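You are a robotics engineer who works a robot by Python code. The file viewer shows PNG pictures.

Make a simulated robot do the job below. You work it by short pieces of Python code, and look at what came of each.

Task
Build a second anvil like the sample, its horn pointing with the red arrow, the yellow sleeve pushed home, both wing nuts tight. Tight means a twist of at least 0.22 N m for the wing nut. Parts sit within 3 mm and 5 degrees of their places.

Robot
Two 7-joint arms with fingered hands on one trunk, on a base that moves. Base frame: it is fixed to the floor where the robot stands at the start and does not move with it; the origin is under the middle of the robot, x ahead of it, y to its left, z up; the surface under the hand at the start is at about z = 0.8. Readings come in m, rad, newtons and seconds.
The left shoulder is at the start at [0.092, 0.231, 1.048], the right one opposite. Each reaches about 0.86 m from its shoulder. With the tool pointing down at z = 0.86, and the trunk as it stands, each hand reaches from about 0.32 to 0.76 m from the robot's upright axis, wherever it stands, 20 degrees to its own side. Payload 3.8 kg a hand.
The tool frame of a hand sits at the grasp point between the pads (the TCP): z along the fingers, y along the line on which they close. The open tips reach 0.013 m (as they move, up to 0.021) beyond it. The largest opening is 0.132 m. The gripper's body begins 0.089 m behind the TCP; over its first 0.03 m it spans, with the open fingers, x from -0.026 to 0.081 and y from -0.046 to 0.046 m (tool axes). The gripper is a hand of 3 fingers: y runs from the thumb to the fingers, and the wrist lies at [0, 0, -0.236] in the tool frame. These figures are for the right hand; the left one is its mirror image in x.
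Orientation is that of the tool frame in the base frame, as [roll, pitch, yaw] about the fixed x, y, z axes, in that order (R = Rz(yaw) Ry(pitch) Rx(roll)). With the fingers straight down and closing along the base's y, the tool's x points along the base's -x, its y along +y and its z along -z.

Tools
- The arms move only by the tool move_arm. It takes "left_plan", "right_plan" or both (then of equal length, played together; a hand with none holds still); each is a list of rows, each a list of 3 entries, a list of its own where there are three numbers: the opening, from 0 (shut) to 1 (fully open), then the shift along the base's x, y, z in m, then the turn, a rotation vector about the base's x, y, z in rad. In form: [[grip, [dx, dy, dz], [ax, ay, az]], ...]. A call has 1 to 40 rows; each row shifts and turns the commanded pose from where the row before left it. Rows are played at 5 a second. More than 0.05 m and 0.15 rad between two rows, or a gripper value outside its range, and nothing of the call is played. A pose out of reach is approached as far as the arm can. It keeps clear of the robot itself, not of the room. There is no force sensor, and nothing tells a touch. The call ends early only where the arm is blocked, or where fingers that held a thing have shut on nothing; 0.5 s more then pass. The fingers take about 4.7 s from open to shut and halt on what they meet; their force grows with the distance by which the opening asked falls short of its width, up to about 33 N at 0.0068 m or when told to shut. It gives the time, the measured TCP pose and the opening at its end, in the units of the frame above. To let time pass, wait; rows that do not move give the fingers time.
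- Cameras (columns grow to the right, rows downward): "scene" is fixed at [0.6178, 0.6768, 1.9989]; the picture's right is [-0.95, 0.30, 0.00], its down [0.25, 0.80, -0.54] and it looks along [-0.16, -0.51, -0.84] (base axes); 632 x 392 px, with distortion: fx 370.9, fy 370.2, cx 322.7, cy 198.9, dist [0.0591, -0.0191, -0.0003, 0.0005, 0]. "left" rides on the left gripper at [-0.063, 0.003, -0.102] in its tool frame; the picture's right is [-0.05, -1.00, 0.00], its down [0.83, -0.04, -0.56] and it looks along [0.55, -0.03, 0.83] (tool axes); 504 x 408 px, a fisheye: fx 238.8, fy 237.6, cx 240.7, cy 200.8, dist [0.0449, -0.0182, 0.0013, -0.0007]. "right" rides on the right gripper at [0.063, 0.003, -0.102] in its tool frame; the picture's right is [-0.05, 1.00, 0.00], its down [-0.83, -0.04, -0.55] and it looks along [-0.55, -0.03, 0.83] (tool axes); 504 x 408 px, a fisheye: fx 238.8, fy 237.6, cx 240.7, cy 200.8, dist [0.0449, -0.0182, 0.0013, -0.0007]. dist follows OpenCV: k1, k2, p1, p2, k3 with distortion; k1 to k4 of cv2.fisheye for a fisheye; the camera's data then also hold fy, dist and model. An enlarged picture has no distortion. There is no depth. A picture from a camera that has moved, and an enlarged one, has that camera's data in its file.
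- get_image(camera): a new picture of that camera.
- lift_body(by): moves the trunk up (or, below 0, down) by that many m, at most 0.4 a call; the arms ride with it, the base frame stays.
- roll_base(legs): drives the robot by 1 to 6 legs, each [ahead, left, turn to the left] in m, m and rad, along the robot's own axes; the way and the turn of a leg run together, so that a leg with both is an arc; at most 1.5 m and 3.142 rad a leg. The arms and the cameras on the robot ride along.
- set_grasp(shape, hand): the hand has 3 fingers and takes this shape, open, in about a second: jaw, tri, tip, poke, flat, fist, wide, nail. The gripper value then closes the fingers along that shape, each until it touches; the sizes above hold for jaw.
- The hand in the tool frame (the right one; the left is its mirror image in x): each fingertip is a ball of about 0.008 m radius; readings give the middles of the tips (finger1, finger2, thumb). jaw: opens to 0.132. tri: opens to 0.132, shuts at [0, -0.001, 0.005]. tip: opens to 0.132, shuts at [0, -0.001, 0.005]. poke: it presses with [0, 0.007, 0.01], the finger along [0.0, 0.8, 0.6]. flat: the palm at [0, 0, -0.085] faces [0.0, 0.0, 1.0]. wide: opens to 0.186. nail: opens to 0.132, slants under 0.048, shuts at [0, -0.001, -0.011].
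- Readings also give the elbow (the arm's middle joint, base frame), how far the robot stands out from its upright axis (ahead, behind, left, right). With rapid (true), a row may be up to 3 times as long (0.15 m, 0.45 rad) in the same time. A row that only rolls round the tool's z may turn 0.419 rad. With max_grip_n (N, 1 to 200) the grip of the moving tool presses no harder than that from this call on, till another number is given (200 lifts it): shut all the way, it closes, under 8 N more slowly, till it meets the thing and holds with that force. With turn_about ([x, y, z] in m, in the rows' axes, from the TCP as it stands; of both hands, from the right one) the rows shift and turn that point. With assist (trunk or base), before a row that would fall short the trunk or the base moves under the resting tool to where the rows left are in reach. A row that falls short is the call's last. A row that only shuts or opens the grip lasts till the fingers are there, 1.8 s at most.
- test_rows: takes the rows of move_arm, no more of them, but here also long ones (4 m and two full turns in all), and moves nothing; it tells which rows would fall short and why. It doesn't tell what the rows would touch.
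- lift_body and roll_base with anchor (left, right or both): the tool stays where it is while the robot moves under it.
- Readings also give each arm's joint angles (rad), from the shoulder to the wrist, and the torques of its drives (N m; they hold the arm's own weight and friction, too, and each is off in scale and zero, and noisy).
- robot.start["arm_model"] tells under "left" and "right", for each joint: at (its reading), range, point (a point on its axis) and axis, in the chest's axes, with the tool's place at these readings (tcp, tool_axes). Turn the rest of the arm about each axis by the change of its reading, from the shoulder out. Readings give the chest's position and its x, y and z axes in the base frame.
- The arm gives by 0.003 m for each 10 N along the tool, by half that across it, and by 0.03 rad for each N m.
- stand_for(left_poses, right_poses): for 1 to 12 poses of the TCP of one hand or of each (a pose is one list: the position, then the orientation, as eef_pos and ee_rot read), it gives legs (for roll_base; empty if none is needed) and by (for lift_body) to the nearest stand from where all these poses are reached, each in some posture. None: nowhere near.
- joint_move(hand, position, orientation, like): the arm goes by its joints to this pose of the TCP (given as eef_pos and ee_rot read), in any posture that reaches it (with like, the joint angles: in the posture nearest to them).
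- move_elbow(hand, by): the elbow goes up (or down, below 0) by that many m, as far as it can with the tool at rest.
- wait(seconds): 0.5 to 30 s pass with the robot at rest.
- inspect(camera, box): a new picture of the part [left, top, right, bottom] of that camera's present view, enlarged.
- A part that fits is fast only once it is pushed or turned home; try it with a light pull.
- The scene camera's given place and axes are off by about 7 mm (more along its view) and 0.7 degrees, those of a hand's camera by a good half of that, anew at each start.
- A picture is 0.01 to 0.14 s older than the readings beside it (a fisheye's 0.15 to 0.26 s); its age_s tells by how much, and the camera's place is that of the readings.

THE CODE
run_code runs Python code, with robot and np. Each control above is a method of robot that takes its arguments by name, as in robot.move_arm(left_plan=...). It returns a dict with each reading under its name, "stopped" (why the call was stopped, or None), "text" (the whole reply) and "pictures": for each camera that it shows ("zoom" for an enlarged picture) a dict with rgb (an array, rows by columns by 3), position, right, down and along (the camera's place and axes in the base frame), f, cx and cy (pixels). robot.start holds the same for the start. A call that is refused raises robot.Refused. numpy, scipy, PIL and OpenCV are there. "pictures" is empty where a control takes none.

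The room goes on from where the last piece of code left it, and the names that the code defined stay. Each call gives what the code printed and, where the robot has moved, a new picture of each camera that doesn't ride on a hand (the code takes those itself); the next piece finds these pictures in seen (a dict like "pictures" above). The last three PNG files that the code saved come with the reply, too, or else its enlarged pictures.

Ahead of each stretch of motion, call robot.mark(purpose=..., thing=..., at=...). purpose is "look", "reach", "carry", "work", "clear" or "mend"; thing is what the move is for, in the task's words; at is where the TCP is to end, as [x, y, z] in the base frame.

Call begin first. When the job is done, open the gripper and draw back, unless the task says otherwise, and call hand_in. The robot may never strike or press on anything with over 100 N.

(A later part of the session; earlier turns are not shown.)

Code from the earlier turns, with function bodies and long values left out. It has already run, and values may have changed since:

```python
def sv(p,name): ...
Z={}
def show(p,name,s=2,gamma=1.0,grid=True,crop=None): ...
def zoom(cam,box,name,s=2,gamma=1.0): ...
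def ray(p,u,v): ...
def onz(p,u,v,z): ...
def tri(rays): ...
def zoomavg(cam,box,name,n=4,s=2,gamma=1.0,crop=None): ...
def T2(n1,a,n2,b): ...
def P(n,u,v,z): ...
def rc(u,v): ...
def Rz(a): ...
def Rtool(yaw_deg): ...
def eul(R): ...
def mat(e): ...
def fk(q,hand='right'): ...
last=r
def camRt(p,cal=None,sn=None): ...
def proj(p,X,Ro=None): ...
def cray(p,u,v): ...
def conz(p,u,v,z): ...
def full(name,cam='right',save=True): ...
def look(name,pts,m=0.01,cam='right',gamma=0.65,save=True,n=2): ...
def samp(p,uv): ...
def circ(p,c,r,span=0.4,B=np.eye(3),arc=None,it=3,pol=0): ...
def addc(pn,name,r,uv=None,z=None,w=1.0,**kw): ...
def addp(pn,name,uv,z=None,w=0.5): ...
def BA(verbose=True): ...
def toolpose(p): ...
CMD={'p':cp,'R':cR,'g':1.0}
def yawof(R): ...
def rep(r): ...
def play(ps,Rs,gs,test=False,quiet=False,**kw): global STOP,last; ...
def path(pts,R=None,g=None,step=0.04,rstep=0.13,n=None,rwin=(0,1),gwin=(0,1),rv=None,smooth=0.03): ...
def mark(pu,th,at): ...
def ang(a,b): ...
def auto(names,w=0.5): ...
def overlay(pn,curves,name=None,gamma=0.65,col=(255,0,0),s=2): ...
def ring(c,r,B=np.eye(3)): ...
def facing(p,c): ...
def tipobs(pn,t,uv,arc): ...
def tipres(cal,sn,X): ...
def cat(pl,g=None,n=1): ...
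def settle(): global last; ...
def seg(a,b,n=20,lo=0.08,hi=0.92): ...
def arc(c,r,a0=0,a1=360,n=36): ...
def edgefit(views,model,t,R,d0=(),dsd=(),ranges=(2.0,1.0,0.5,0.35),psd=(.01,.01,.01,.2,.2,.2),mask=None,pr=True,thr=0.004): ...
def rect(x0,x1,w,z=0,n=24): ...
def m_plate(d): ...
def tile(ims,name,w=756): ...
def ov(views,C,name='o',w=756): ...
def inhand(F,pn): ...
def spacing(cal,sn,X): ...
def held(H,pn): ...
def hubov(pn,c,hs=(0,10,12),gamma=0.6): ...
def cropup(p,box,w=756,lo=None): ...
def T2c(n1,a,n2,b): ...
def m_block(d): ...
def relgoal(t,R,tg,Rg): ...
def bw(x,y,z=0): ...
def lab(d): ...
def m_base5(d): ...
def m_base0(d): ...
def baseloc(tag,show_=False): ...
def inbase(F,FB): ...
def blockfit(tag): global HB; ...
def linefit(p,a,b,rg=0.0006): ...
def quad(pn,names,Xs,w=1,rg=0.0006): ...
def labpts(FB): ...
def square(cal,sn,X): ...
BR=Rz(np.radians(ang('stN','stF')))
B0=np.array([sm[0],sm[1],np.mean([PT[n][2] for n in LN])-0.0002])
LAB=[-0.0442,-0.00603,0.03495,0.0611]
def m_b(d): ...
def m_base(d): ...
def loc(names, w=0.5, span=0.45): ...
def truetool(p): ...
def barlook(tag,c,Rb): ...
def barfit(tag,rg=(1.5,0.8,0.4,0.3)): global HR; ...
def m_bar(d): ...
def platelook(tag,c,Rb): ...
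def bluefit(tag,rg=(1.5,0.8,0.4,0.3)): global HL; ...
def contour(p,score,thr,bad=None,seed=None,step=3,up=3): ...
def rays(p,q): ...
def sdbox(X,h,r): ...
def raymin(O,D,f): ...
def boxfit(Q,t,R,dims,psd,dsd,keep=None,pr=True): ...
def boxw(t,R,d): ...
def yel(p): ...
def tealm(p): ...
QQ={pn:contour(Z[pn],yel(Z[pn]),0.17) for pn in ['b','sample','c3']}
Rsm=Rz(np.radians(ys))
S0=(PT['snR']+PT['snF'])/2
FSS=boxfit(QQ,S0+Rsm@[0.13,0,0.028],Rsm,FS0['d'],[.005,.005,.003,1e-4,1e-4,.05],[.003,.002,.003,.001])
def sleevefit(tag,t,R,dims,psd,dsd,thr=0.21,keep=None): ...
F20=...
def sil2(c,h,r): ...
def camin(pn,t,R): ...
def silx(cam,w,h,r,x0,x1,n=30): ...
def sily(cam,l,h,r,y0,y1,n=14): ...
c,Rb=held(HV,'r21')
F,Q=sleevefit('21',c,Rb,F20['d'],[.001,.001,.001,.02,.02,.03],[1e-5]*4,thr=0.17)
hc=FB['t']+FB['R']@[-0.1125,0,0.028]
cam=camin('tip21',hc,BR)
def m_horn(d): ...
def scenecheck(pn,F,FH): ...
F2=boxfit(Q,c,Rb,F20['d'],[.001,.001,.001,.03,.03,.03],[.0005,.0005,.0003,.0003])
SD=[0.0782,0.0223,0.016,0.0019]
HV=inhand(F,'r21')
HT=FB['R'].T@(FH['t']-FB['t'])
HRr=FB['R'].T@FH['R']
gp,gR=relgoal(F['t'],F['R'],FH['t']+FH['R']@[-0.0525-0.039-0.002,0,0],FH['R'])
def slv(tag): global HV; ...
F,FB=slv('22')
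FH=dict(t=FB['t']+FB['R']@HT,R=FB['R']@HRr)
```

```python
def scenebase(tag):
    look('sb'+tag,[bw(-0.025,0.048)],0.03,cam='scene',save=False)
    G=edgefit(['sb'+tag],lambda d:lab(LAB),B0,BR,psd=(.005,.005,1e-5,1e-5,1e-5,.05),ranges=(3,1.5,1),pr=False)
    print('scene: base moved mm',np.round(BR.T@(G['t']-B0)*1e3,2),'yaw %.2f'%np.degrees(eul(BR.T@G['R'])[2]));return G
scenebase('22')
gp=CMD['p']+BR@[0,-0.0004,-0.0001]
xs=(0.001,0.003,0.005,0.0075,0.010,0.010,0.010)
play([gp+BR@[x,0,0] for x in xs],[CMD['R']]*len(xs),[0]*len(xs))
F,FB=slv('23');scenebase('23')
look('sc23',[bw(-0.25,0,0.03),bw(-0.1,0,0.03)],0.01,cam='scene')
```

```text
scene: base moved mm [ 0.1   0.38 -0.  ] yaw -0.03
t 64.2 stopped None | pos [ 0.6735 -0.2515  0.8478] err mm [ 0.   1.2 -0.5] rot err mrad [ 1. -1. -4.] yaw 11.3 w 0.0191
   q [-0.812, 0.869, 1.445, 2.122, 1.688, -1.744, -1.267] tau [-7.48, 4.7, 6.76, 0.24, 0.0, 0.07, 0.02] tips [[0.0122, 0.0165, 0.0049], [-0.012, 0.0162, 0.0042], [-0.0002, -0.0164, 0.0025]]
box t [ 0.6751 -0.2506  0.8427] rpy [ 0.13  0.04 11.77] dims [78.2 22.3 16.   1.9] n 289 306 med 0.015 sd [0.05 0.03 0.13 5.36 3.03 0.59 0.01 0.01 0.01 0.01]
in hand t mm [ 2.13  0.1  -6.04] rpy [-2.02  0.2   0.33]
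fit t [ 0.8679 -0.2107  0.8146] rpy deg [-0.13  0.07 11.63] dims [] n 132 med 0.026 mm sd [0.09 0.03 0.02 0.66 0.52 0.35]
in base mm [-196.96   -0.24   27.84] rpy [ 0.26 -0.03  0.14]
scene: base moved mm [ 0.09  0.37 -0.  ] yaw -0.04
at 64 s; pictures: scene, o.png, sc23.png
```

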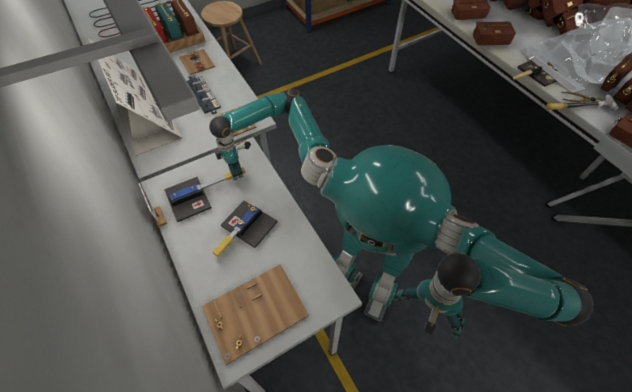

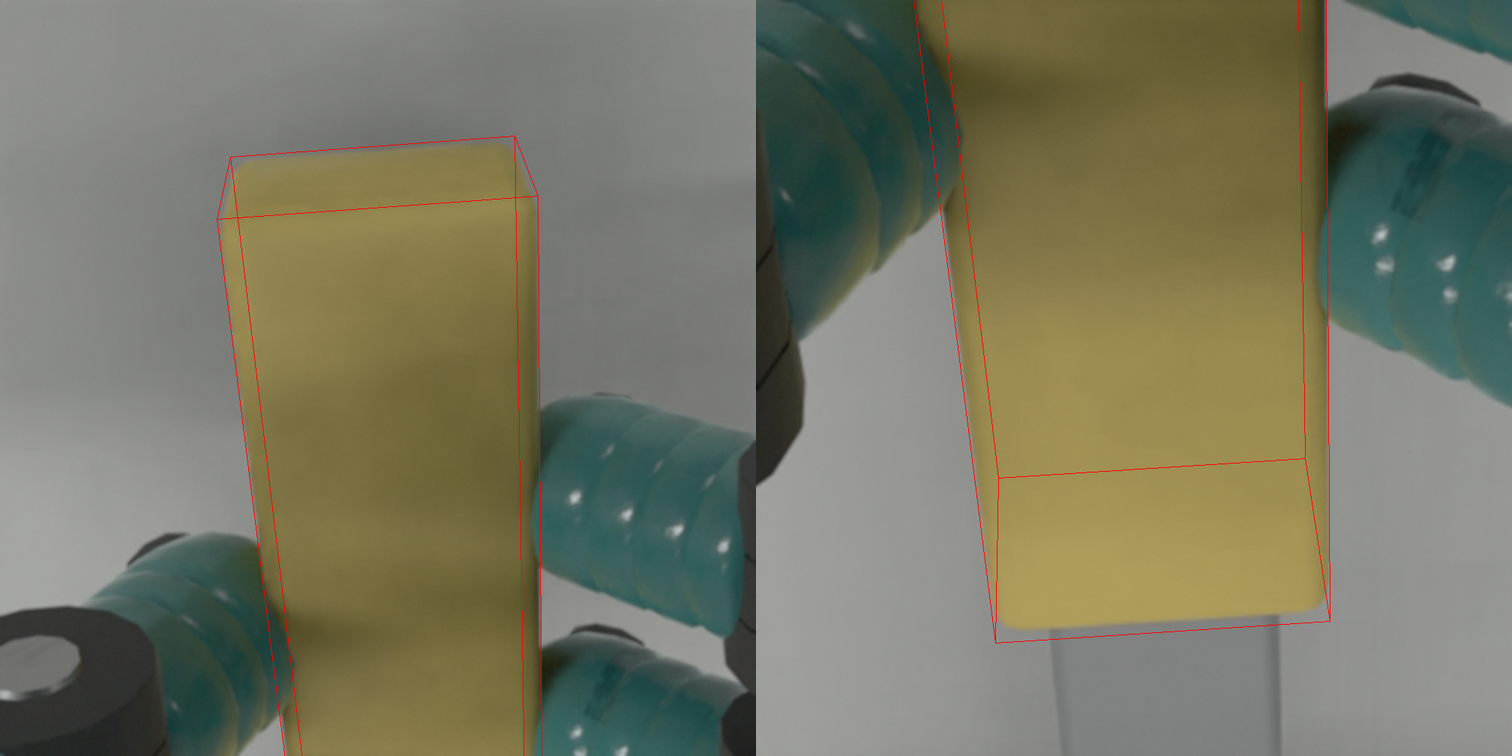

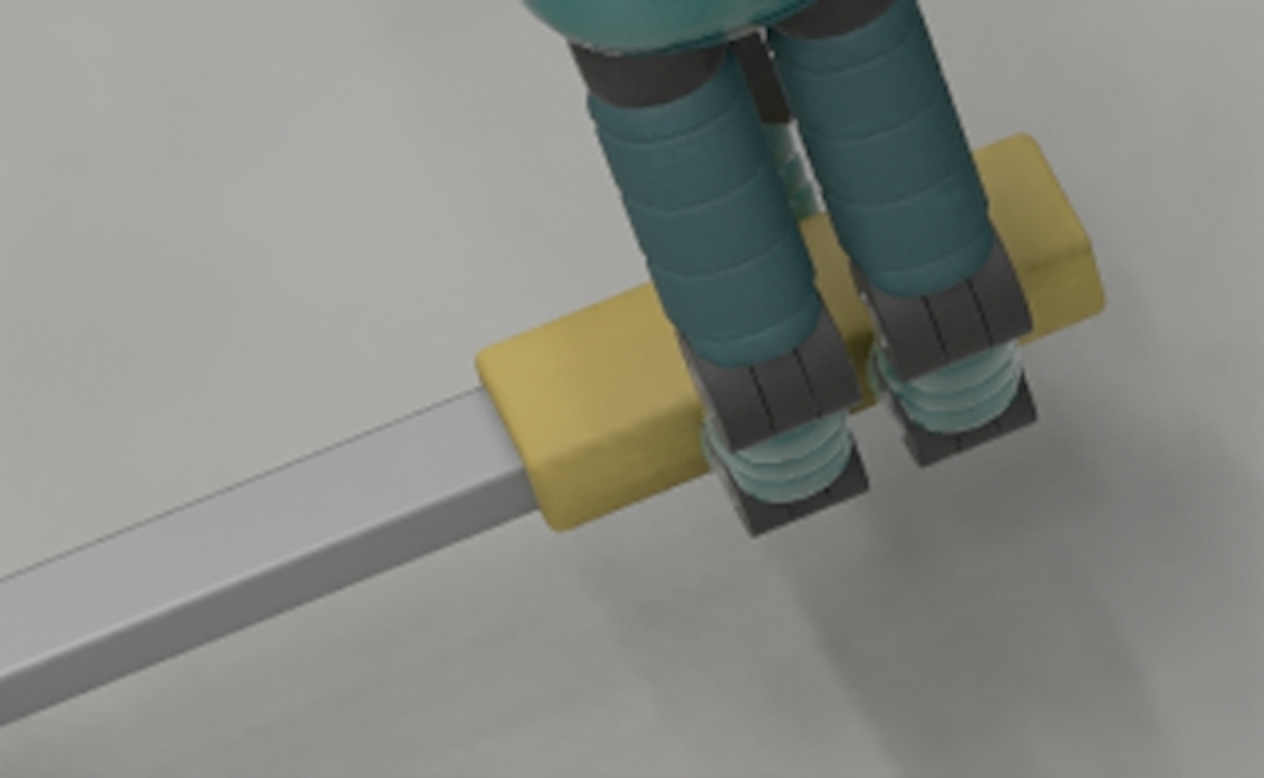

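```python
play(*cat(path([CMD['p']+BR@[0.040,0,0]],step=0.006),n=2))
F,FB=slv('24');scenebase('24');print('cmd x',BR.T@(CMD['p']-B0))
look('sc24',[bw(-0.2,0,0.03),bw(0.05,0,0.03)],0.01,cam='scene')
```

```text
t 66.5 stopped None | pos [ 0.7114 -0.2449  0.849 ] err mm [-1.3 -0.3  0.7] rot err mrad [ 1. -1. -4.] yaw 11.3 w 0.0191
   q [-0.782, 0.99, 1.408, 2.012, 1.676, -1.726, -1.255] tau [-6.03, 5.79, 7.35, 0.26, 0.06, 0.11, 0.03] tips [[0.0122, 0.0165, 0.0049], [-0.012, 0.0162, 0.0042], [-0.0002, -0.0164, 0.0025]]
box t [ 0.715  -0.244   0.8434] rpy [ 0.21 -0.02 11.68] dims [78.2 22.3 16.   1.9] n 289 308 med 0.018 sd [0.05 0.03 0.13 5.33 3.03 0.59 0.01 0.01 0.01 0.01]
in hand t mm [ 2.14  0.1  -6.02] rpy [-1.97  0.22  0.34]
fit t [ 0.8685 -0.2122  0.8159] rpy deg [-0.    0.08 11.51] dims [] n 122 med 0.027 mm sd [0.09 0.03 0.02 0.78 0.66 0.44]
in base mm [-156.72   -0.55   27.25] rpy [ 0.21 -0.1   0.18]
scene: base moved mm [ 0.11  0.38 -0.  ] yaw -0.02
cmd x [-0.1577 -0.0004  0.0335]
at 67 s; pictures: scene, o.png, sc24.png
```

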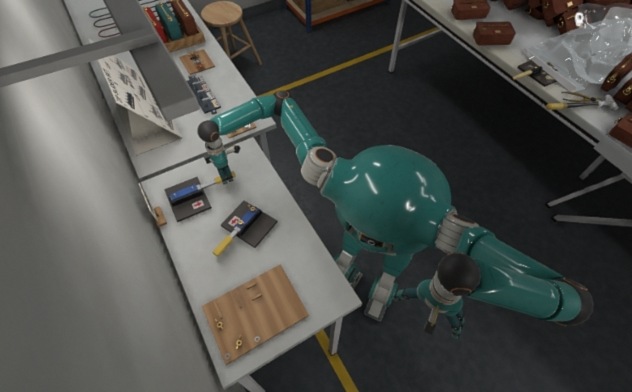

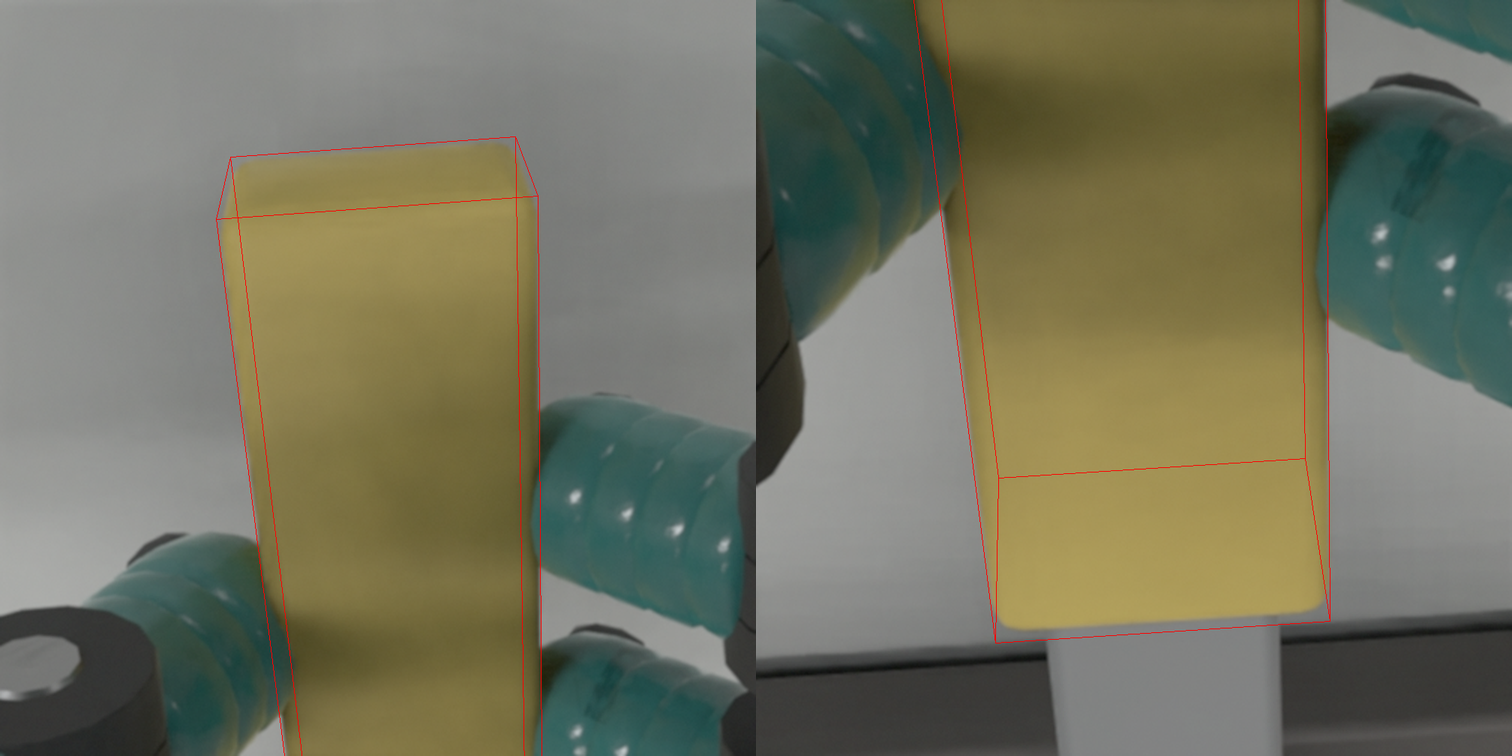

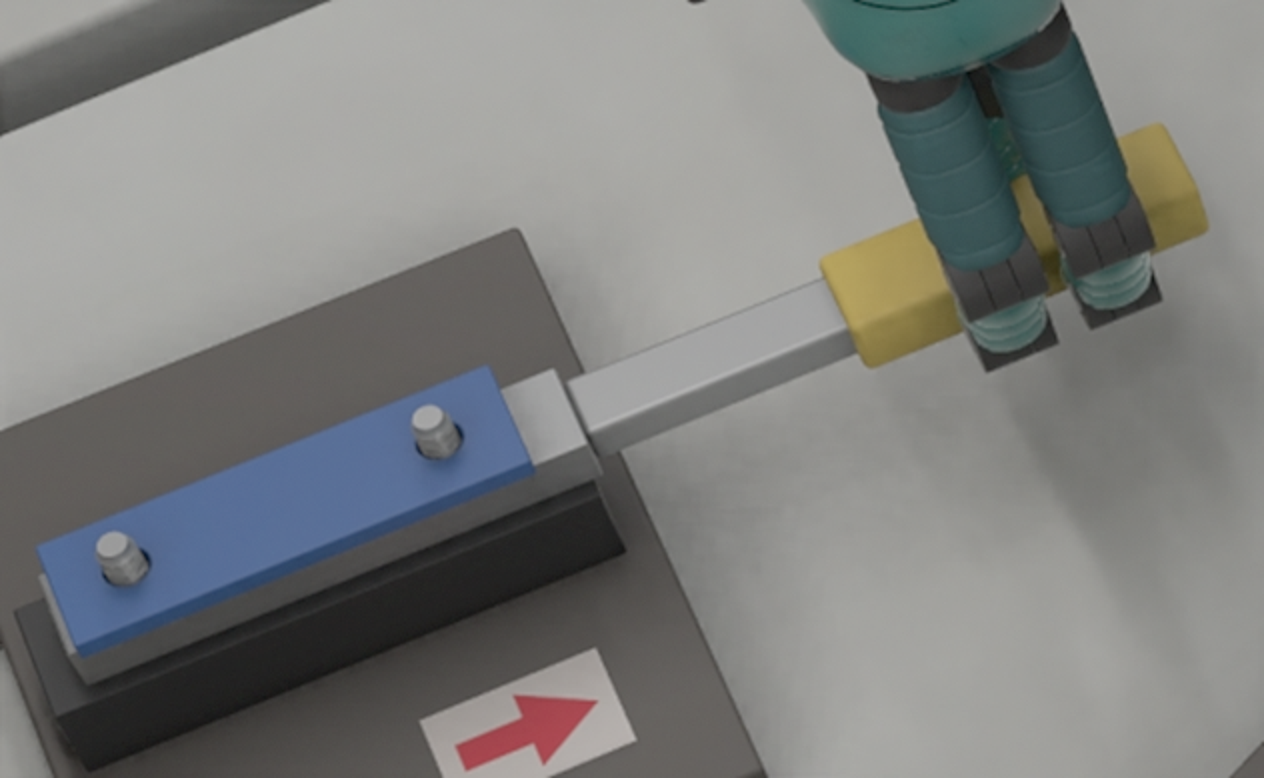

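```python
play(*cat(path([CMD['p']+BR@[0.0275,0.0003,0.0006]],step=0.005),n=2))
F,FB=slv('25');scenebase('25');print('cmd x',BR.T@(CMD['p']-B0))
look('sc25',[bw(-0.2,0,0.03),bw(0.05,0,0.03)],0.01,cam='scene')
```

```text
t 68.6 stopped None | pos [ 0.7387 -0.2394  0.8486] err mm [-0.8 -0.6 -0.3] rot err mrad [ 1. -1. -4.] yaw 11.3 w 0.0188
   q [-0.763, 1.072, 1.384, 1.932, 1.67, -1.717, -1.251] tau [-5.54, 5.66, 7.82, 0.42, -0.05, 0.29, 0.0] tips [[0.0122, 0.0165, 0.0049], [-0.012, 0.0162, 0.0042], [0.0006, -0.0174, 0.0028]]
box t [ 0.7406 -0.238   0.8435] rpy [ 0.08  0.15 11.73] dims [78.2 22.3 16.   1.9] n 291 307 med 0.029 sd [0.05 0.04 0.13 6.3  3.12 0.74 0.01 0.01 0.01 0.01]
in hand t mm [ 2.1   0.07 -6.11] rpy [-1.99  0.3   0.37]
fit t [ 0.8676 -0.2121  0.8153] rpy deg [-0.14  0.03 11.56] dims [] n 111 med 0.024 mm sd [0.08 0.03 0.03 0.76 0.73 0.51]
in base mm [-129.68    0.03   28.11] rpy [0.22 0.12 0.18]
scene: base moved mm [ 0.1   0.38 -0.  ] yaw -0.03
cmd x [-0.1302 -0.0001  0.0341]
at 69 s; pictures: scene, o.png, sc25.png
```

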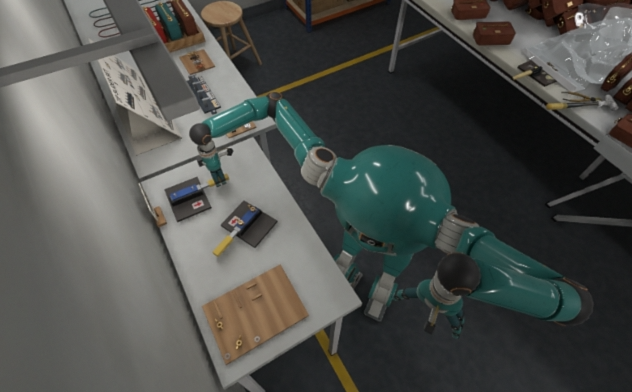

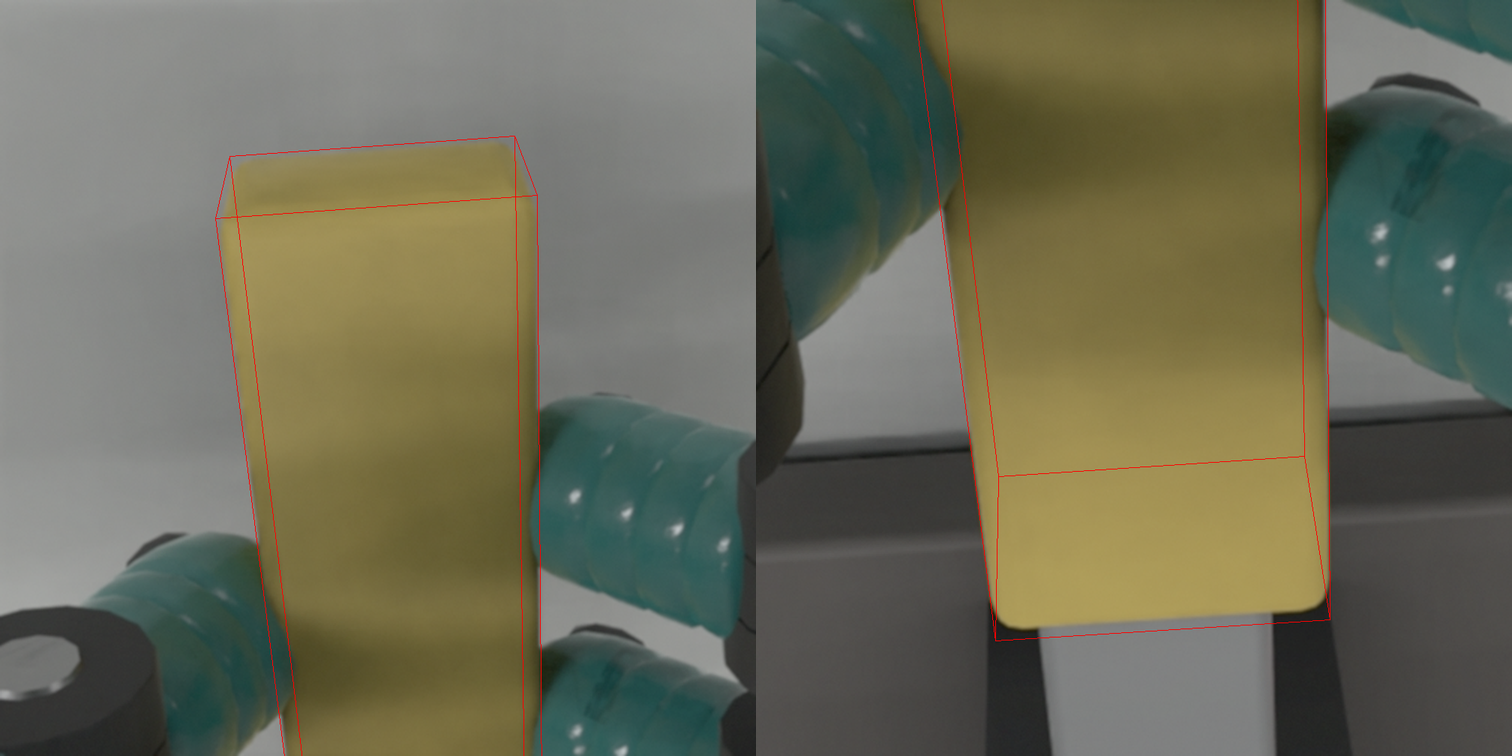

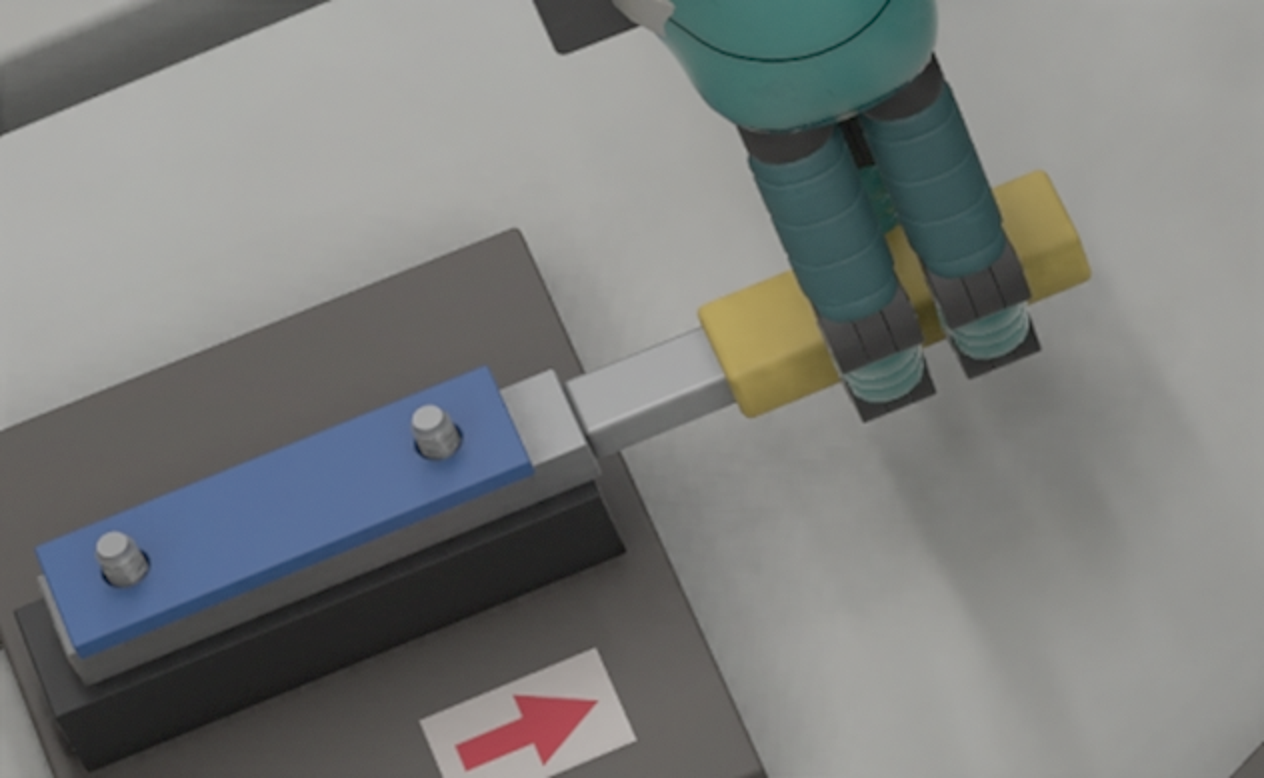

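```python
def force(r,tau0):
    Rc=np.array(r['chest axes']).T;t,R,pts,axs=fk(r['right_joint angles'])
    J=np.cross(axs,t-pts)@Rc.T;w=np.array([.4,.4,.4,.25,.06,.08,.05])
    f=np.linalg.lstsq(J/w[:,None],(np.array(r['right_joint torques'])-tau0)/w,rcond=None)[0];print('push N (base axes)',np.round(BR.T@f,1));return f
tau0=np.array([-5.4,5.9,7.5,0.3,0.02,0.11,0.02])
gp=CMD['p'].copy();xs=(0.001,0.002,0.003,0.0038,0.0038,0.0038)
play([gp+BR@[x,0,0] for x in xs],[CMD['R']]*len(xs),[0]*len(xs));force(last,tau0)
F,FB=slv('26');scenebase('26');print('cmd x',BR.T@(CMD['p']-B0))
look('sc26',[bw(-0.2,0,0.03),bw(0.05,0,0.03)],0.01,cam='scene')
```

```text
t 69.9 stopped None | pos [ 0.7396 -0.2396  0.8475] err mm [-3.7 -1.6 -1.4] rot err mrad [ 0.  1. -3.] yaw 11.4 w 0.0188
   q [-0.759, 1.08, 1.381, 1.92, 1.67, -1.719, -1.255] tau [-4.01, 7.3, 9.28, -0.53, -0.58, 1.53, 0.03] tips [[0.0122, 0.0165, 0.0049], [-0.012, 0.0162, 0.0042], [-0.0001, -0.015, 0.0028]]
push N (base axes) [ 6.5 -0.7  1.9]
box t [ 0.7416 -0.2371  0.8437] rpy [ 0.16  0.2  11.74] dims [78.2 22.3 16.   1.9] n 290 307 med 0.030 sd [0.05 0.04 0.13 6.44 3.16 0.75 0.01 0.01 0.01 0.01]
in hand t mm [ 1.84  0.07 -6.15] rpy [-2.03  0.1   0.37]
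fit t [ 0.867  -0.2106  0.8156] rpy deg [ 0.    0.04 11.63] dims [] n 106 med 0.016 mm sd [0.08 0.03 0.03 0.77 0.78 0.56]
in base mm [-128.16   -0.68   28.02] rpy [0.15 0.16 0.11]
scene: base moved mm [ 0.1   0.38 -0.  ] yaw -0.03
cmd x [-0.1264 -0.0001  0.0341]
at 70 s; pictures: scene, o.png, sc26.png
```

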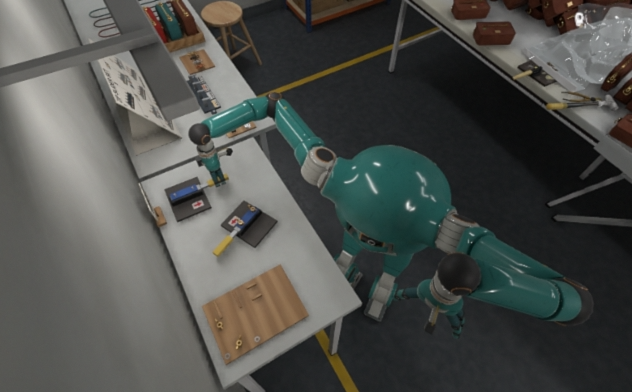

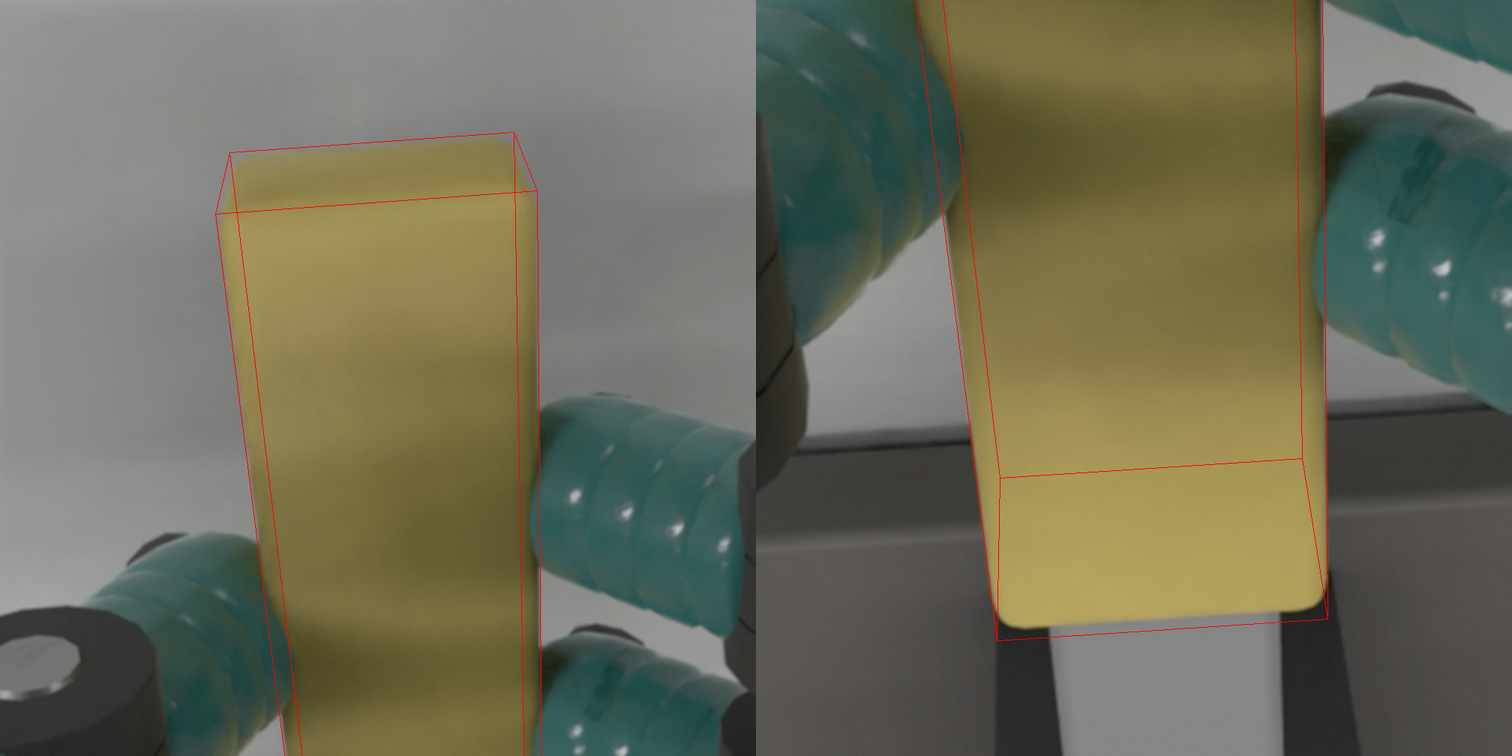

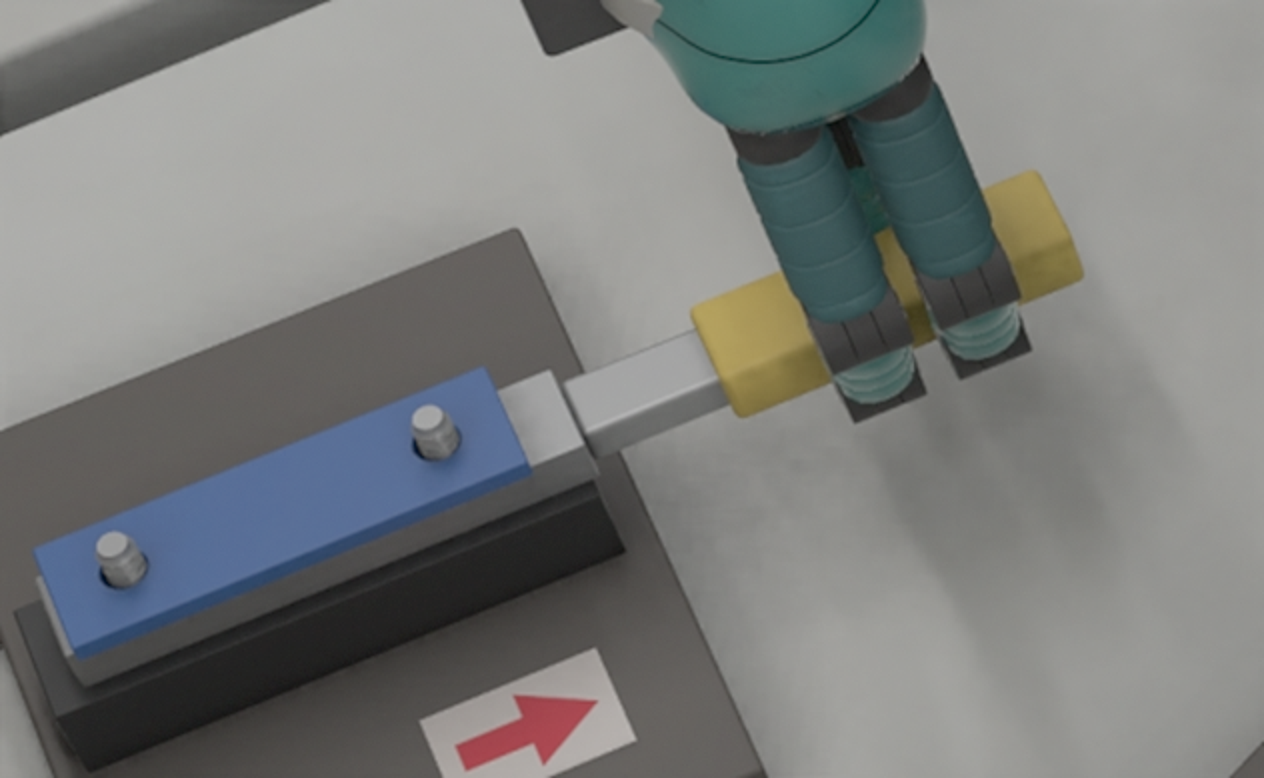

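```python
gp=CMD['p'].copy();xs=(0.0013,0.0026,0.0026,0.0026)
play([gp+BR@[x,0.0002,0] for x in xs],[CMD['R']]*len(xs),[0]*len(xs));force(last,tau0)
F,FB=slv('27');scenebase('27');print('cmd x',BR.T@(CMD['p']-B0))
look('sc27',[bw(-0.2,0,0.03),bw(0.05,0,0.03)],0.01,cam='scene')
def gap(pn,O=None,R=None):
    O=B0 if O is None else O;R=BR if R is None else R;o=[]
    for x,y0,y1,z in [(-0.0905,-0.007,0.007,0.0355),(-0.0595,-0.0105,-0.0085,0.034),(-0.048,-0.008,0.008,0.039),(-0.1675,-0.008,0.008,0.028)]:
        G=edgefit([pn],lambda d:[seg([x,y0,z],[x,y1,z],14)],O,R,psd=(.005,1e-6,1e-6,1e-6,1e-6,1e-6),ranges=(2.2,1.2,1),pr=False);o.append(x+(R.T@(G['t']-O))[0])
    o=np.array(o)*1e3;print(pn,'mouth,shoulder,blue,end',np.round(o,2),'mouth-blue %.2f'%(o[0]-o[2]))
for n in ['sc25','sc26','sc27']: gap(n)
```

```text
t 70.8 stopped None | pos [ 0.7399 -0.2394  0.8473] err mm [-5.9 -2.1 -1.6] rot err mrad [-0.  8. -2.] yaw 11.4 w 0.0188
   q [-0.759, 1.086, 1.377, 1.915, 1.67, -1.721, -1.255] tau [-3.04, 8.69, 9.6, -0.6, -0.8, 2.93, 0.07] tips [[0.0122, 0.0165, 0.0049], [-0.012, 0.0162, 0.0042], [0.0005, -0.0171, 0.0033]]
push N (base axes) [12.4  0.3 -0.6]
box t [ 0.7426 -0.2371  0.8424] rpy [ 0.16  0.53 11.81] dims [78.2 22.3 16.   1.9] n 288 302 med 0.032 sd [0.05 0.04 0.13 6.46 3.14 0.74 0.01 0.01 0.01 0.01]
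in hand t mm [ 1.54  0.04 -6.01] rpy [-1.92  0.27  0.42]
fit t [ 0.8679 -0.2107  0.8145] rpy deg [-0.09  0.07 11.61] dims [] n 106 med 0.024 mm sd [0.08 0.03 0.03 0.77 0.79 0.56]
in base mm [-128.17   -0.7    27.82] rpy [0.25 0.47 0.19]
scene: base moved mm [ 0.11  0.38 -0.  ] yaw -0.02
cmd x [-0.1238  0.0001  0.0341]
sc25 mouth,shoulder,blue,end [ -90.26  -59.4   -47.92 -169.08] mouth-blue -42.35
sc26 mouth,shoulder,blue,end [ -88.87  -58.85  -47.45 -167.67] mouth-blue -41.42
sc27 mouth,shoulder,blue,end [ -88.82  -58.85  -47.45 -167.6 ] mouth-blue -41.37
at 71 s; pictures: scene, o.png, sc27.png
```

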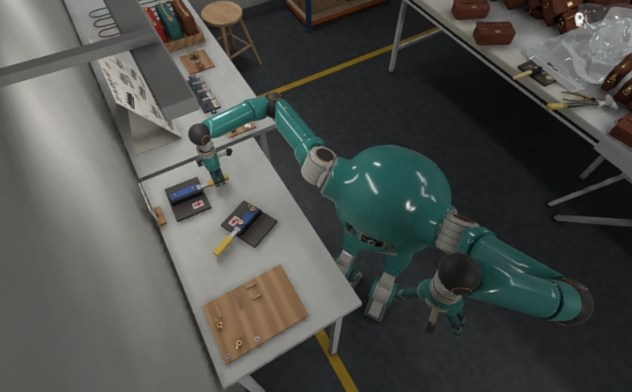

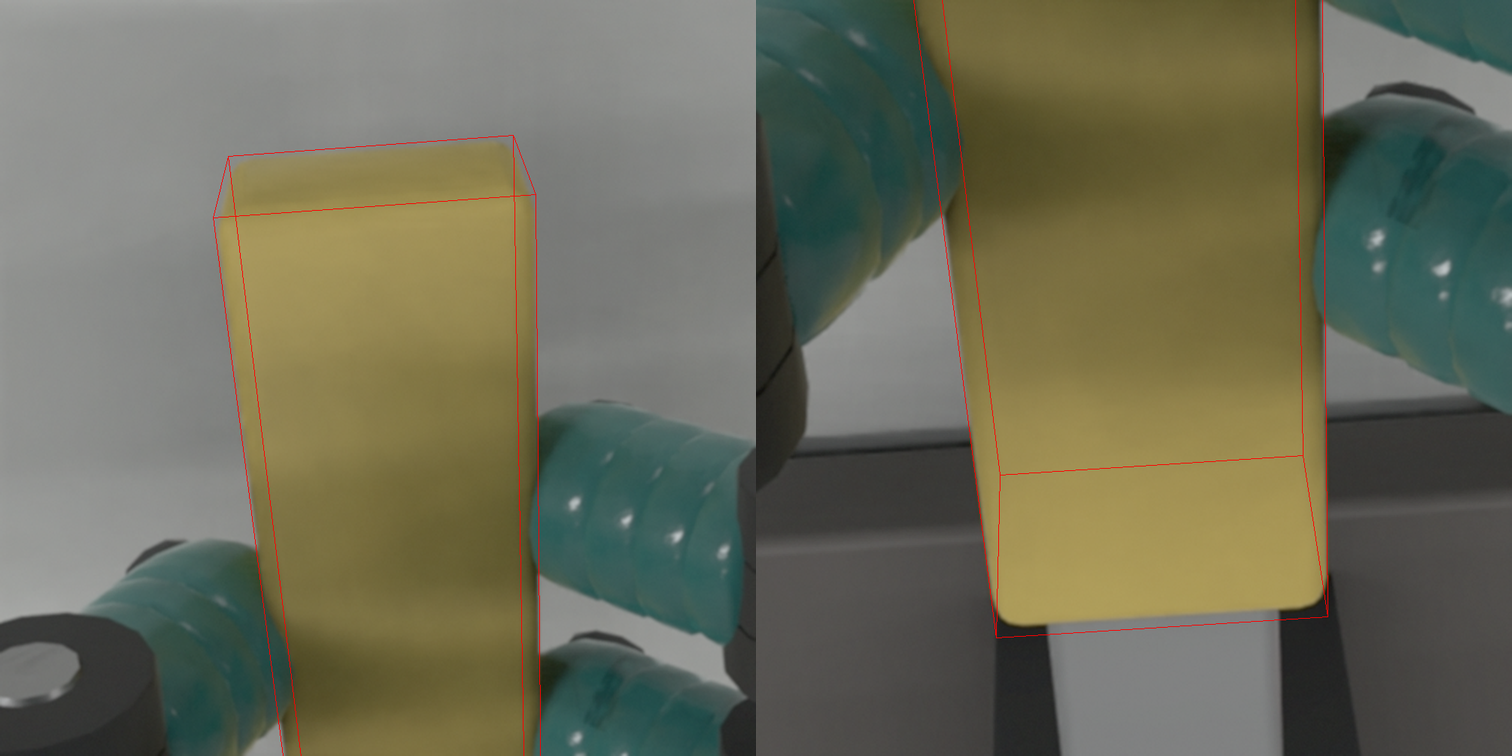

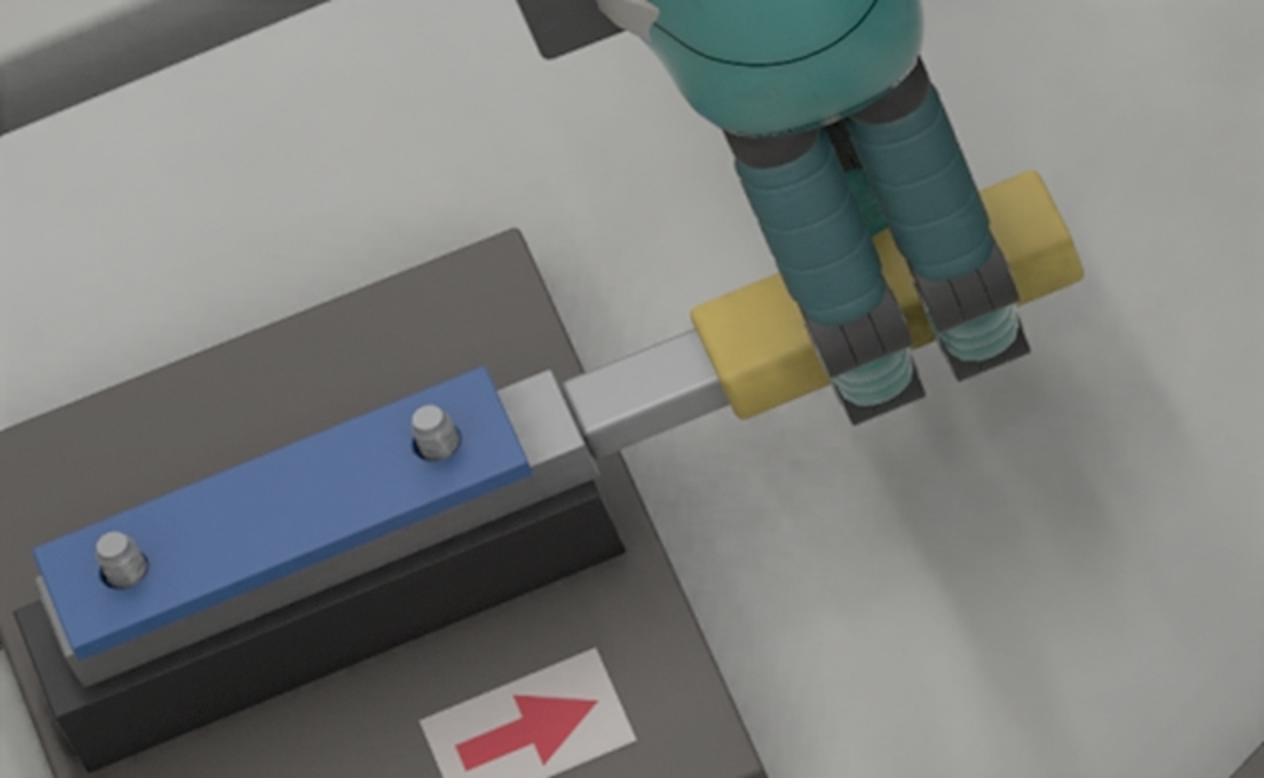

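```python
gp=CMD['p'].copy();xs=(-0.003,-0.006,-0.0075,-0.0075,-0.0075)
play([gp+BR@[x,0,0] for x in xs],[CMD['R']]*len(xs),[0]*len(xs));force(last,tau0)
F,FB=slv('28');print('cmd x',BR.T@(CMD['p']-B0))
look('sc28',[bw(-0.2,0,0.03),bw(0.05,0,0.03)],0.01,cam='scene');gap('sc28')
```

```text
t 71.9 stopped None | pos [ 0.7381 -0.2393  0.8477] err mm [-0.3 -0.5 -1.2] rot err mrad [ 1. -1. -3.] yaw 11.4 w 0.0188
   q [-0.761, 1.072, 1.382, 1.93, 1.67, -1.717, -1.253] tau [-6.17, 5.45, 7.32, -0.19, 0.04, 0.05, 0.03] tips [[0.0122, 0.0165, 0.0049], [-0.012, 0.0162, 0.0042], [0.0005, -0.0171, 0.0033]]
push N (base axes) [-0.4 -0.2 -0.5]
box t [ 0.7408 -0.2374  0.8425] rpy [ 0.54  0.27 11.88] dims [78.2 22.3 16.   1.9] n 288 306 med 0.028 sd [0.05 0.04 0.13 6.37 3.1  0.75 0.01 0.01 0.01 0.01]
in hand t mm [ 2.14 -0.12 -6.  ] rpy [-1.46  0.42  0.37]
fit t [ 0.8667 -0.2116  0.8143] rpy deg [-0.14  0.13 11.65] dims [] n 107 med 0.027 mm sd [0.08 0.03 0.03 0.78 0.73 0.5 ]
in base mm [-128.58    0.04   27.93] rpy [0.68 0.15 0.23]
cmd x [-0.1313  0.0001  0.0341]
sc28 mouth,shoulder,blue,end [ -89.57  -58.87  -47.47 -168.36] mouth-blue -42.10
at 72 s; pictures: scene, o.png, sc28.png
```

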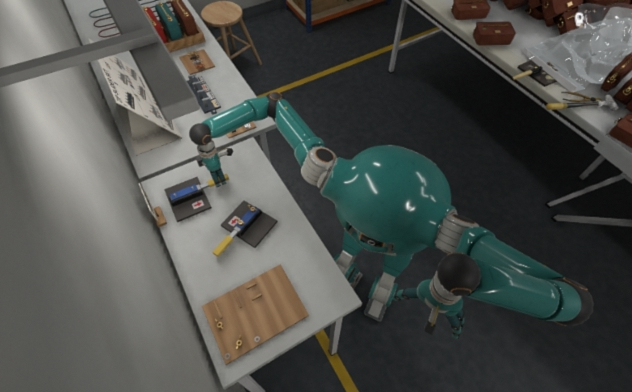

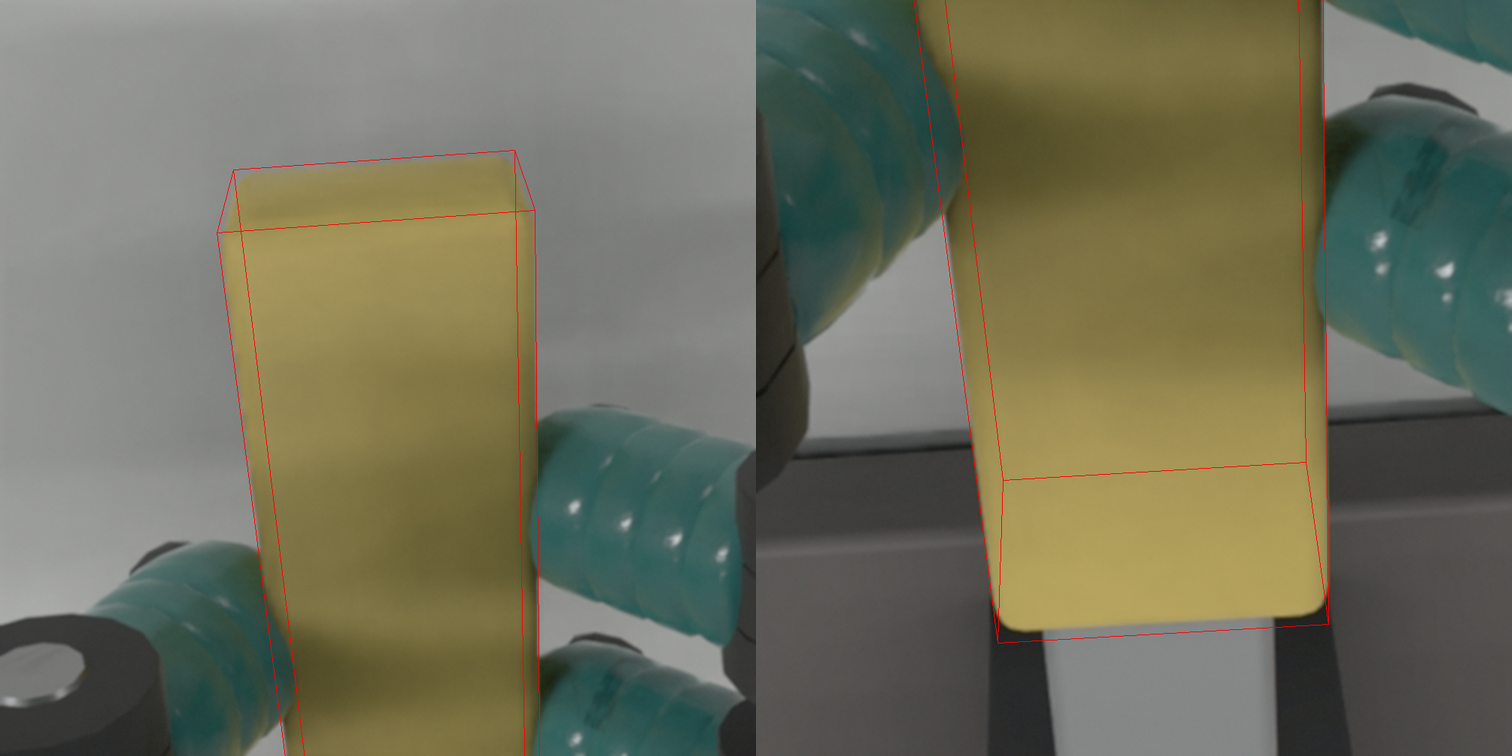

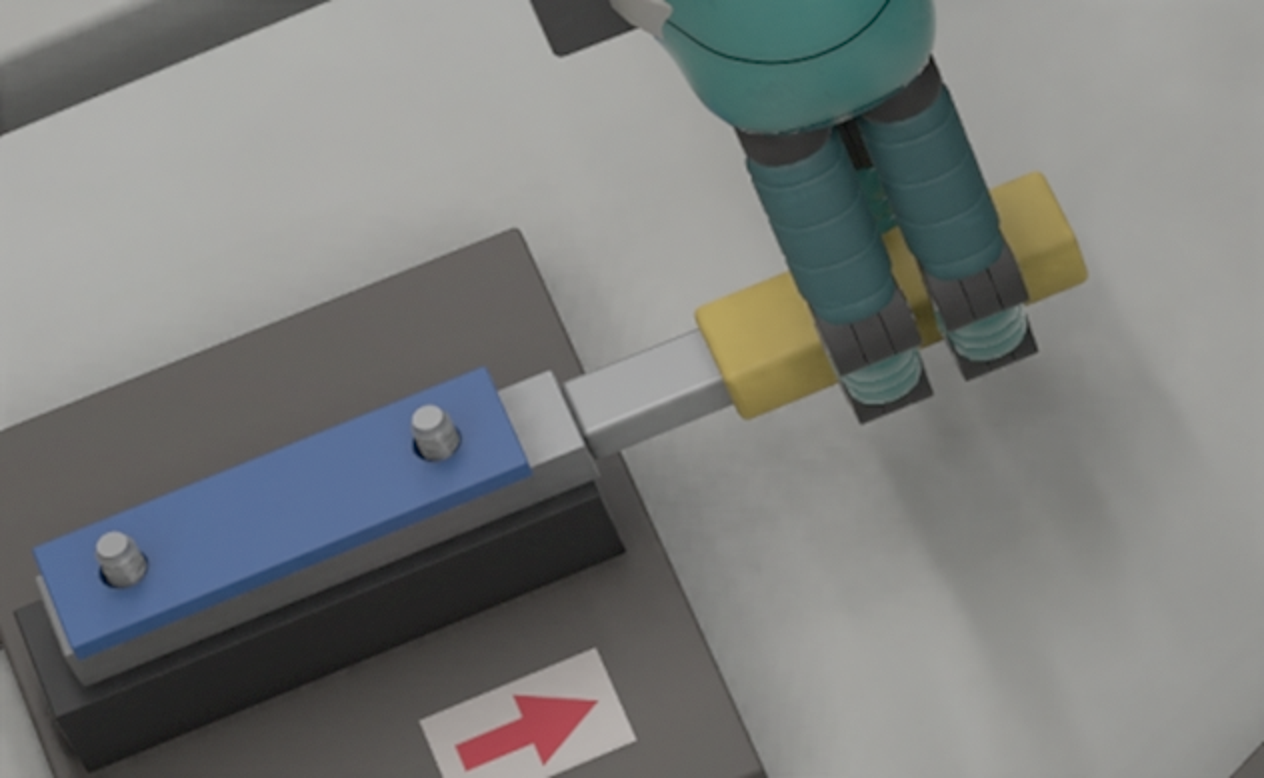

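```python
FSS=boxfit(QQ,FSS['t'],Rsm,SD,[.005,.005,.003,1e-4,1e-4,.05],[1e-4]*4);print('sample sleeve',Rsm.T@(FSS['t']-S0))
gp=CMD['p'].copy();xs=(-0.001,-0.002,-0.002,-0.002)
play([gp+BR@[x,0,0] for x in xs],[CMD['R']]*len(xs),[0]*len(xs));force(last,tau0)
F,FB=slv('29');print('cmd x',BR.T@(CMD['p']-B0))
look('sc29',[bw(-0.2,0,0.03),bw(0.05,0,0.03)],0.01,cam='scene');gap('sc29')
```

```text
box t [0.7669 0.0431 0.8424] rpy [-0.    0.   39.02] dims [78.06 22.08 15.81  2.17] n 278 321 med 0.081 sd [0.05 0.05 0.1  0.1  0.1  0.91 0.09 0.06 0.09 0.08]
sample sleeve [ 0.1294 -0.0002  0.0276]
t 72.8 stopped None | pos [ 0.7361 -0.2395  0.8485] err mm [-0.4 -0.3 -0.4] rot err mrad [ 1. -1. -3.] yaw 11.4 w 0.019
   q [-0.763, 1.066, 1.386, 1.939, 1.67, -1.719, -1.251] tau [-5.57, 5.72, 7.48, -0.42, 0.06, -0.06, 0.06] tips [[0.0122, 0.0165, 0.0049], [-0.012, 0.0162, 0.0042], [0.0005, -0.0171, 0.0033]]
push N (base axes) [-0.7 -0.3  0.8]
box t [ 0.7389 -0.2385  0.843 ] rpy [ 0.56  0.11 11.75] dims [78.2 22.3 16.   1.9] n 290 308 med 0.028 sd [0.05 0.04 0.13 6.44 3.13 0.73 0.01 0.01 0.01 0.01]
in hand t mm [ 2.15 -0.17 -6.08] rpy [-1.55  0.27  0.36]
fit t [ 0.8674 -0.212   0.815 ] rpy deg [-0.04  0.05 11.58] dims [] n 111 med 0.026 mm sd [0.09 0.03 0.03 0.79 0.72 0.49]
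in base mm [-131.21   -0.15   27.92] rpy [0.59 0.06 0.18]
cmd x [-0.1333  0.0001  0.0341]
sc29 mouth,shoulder,blue,end [ -91.89  -58.89  -47.51 -170.71] mouth-blue -44.38
at 73 s; pictures: scene, o.png, sc29.png
```

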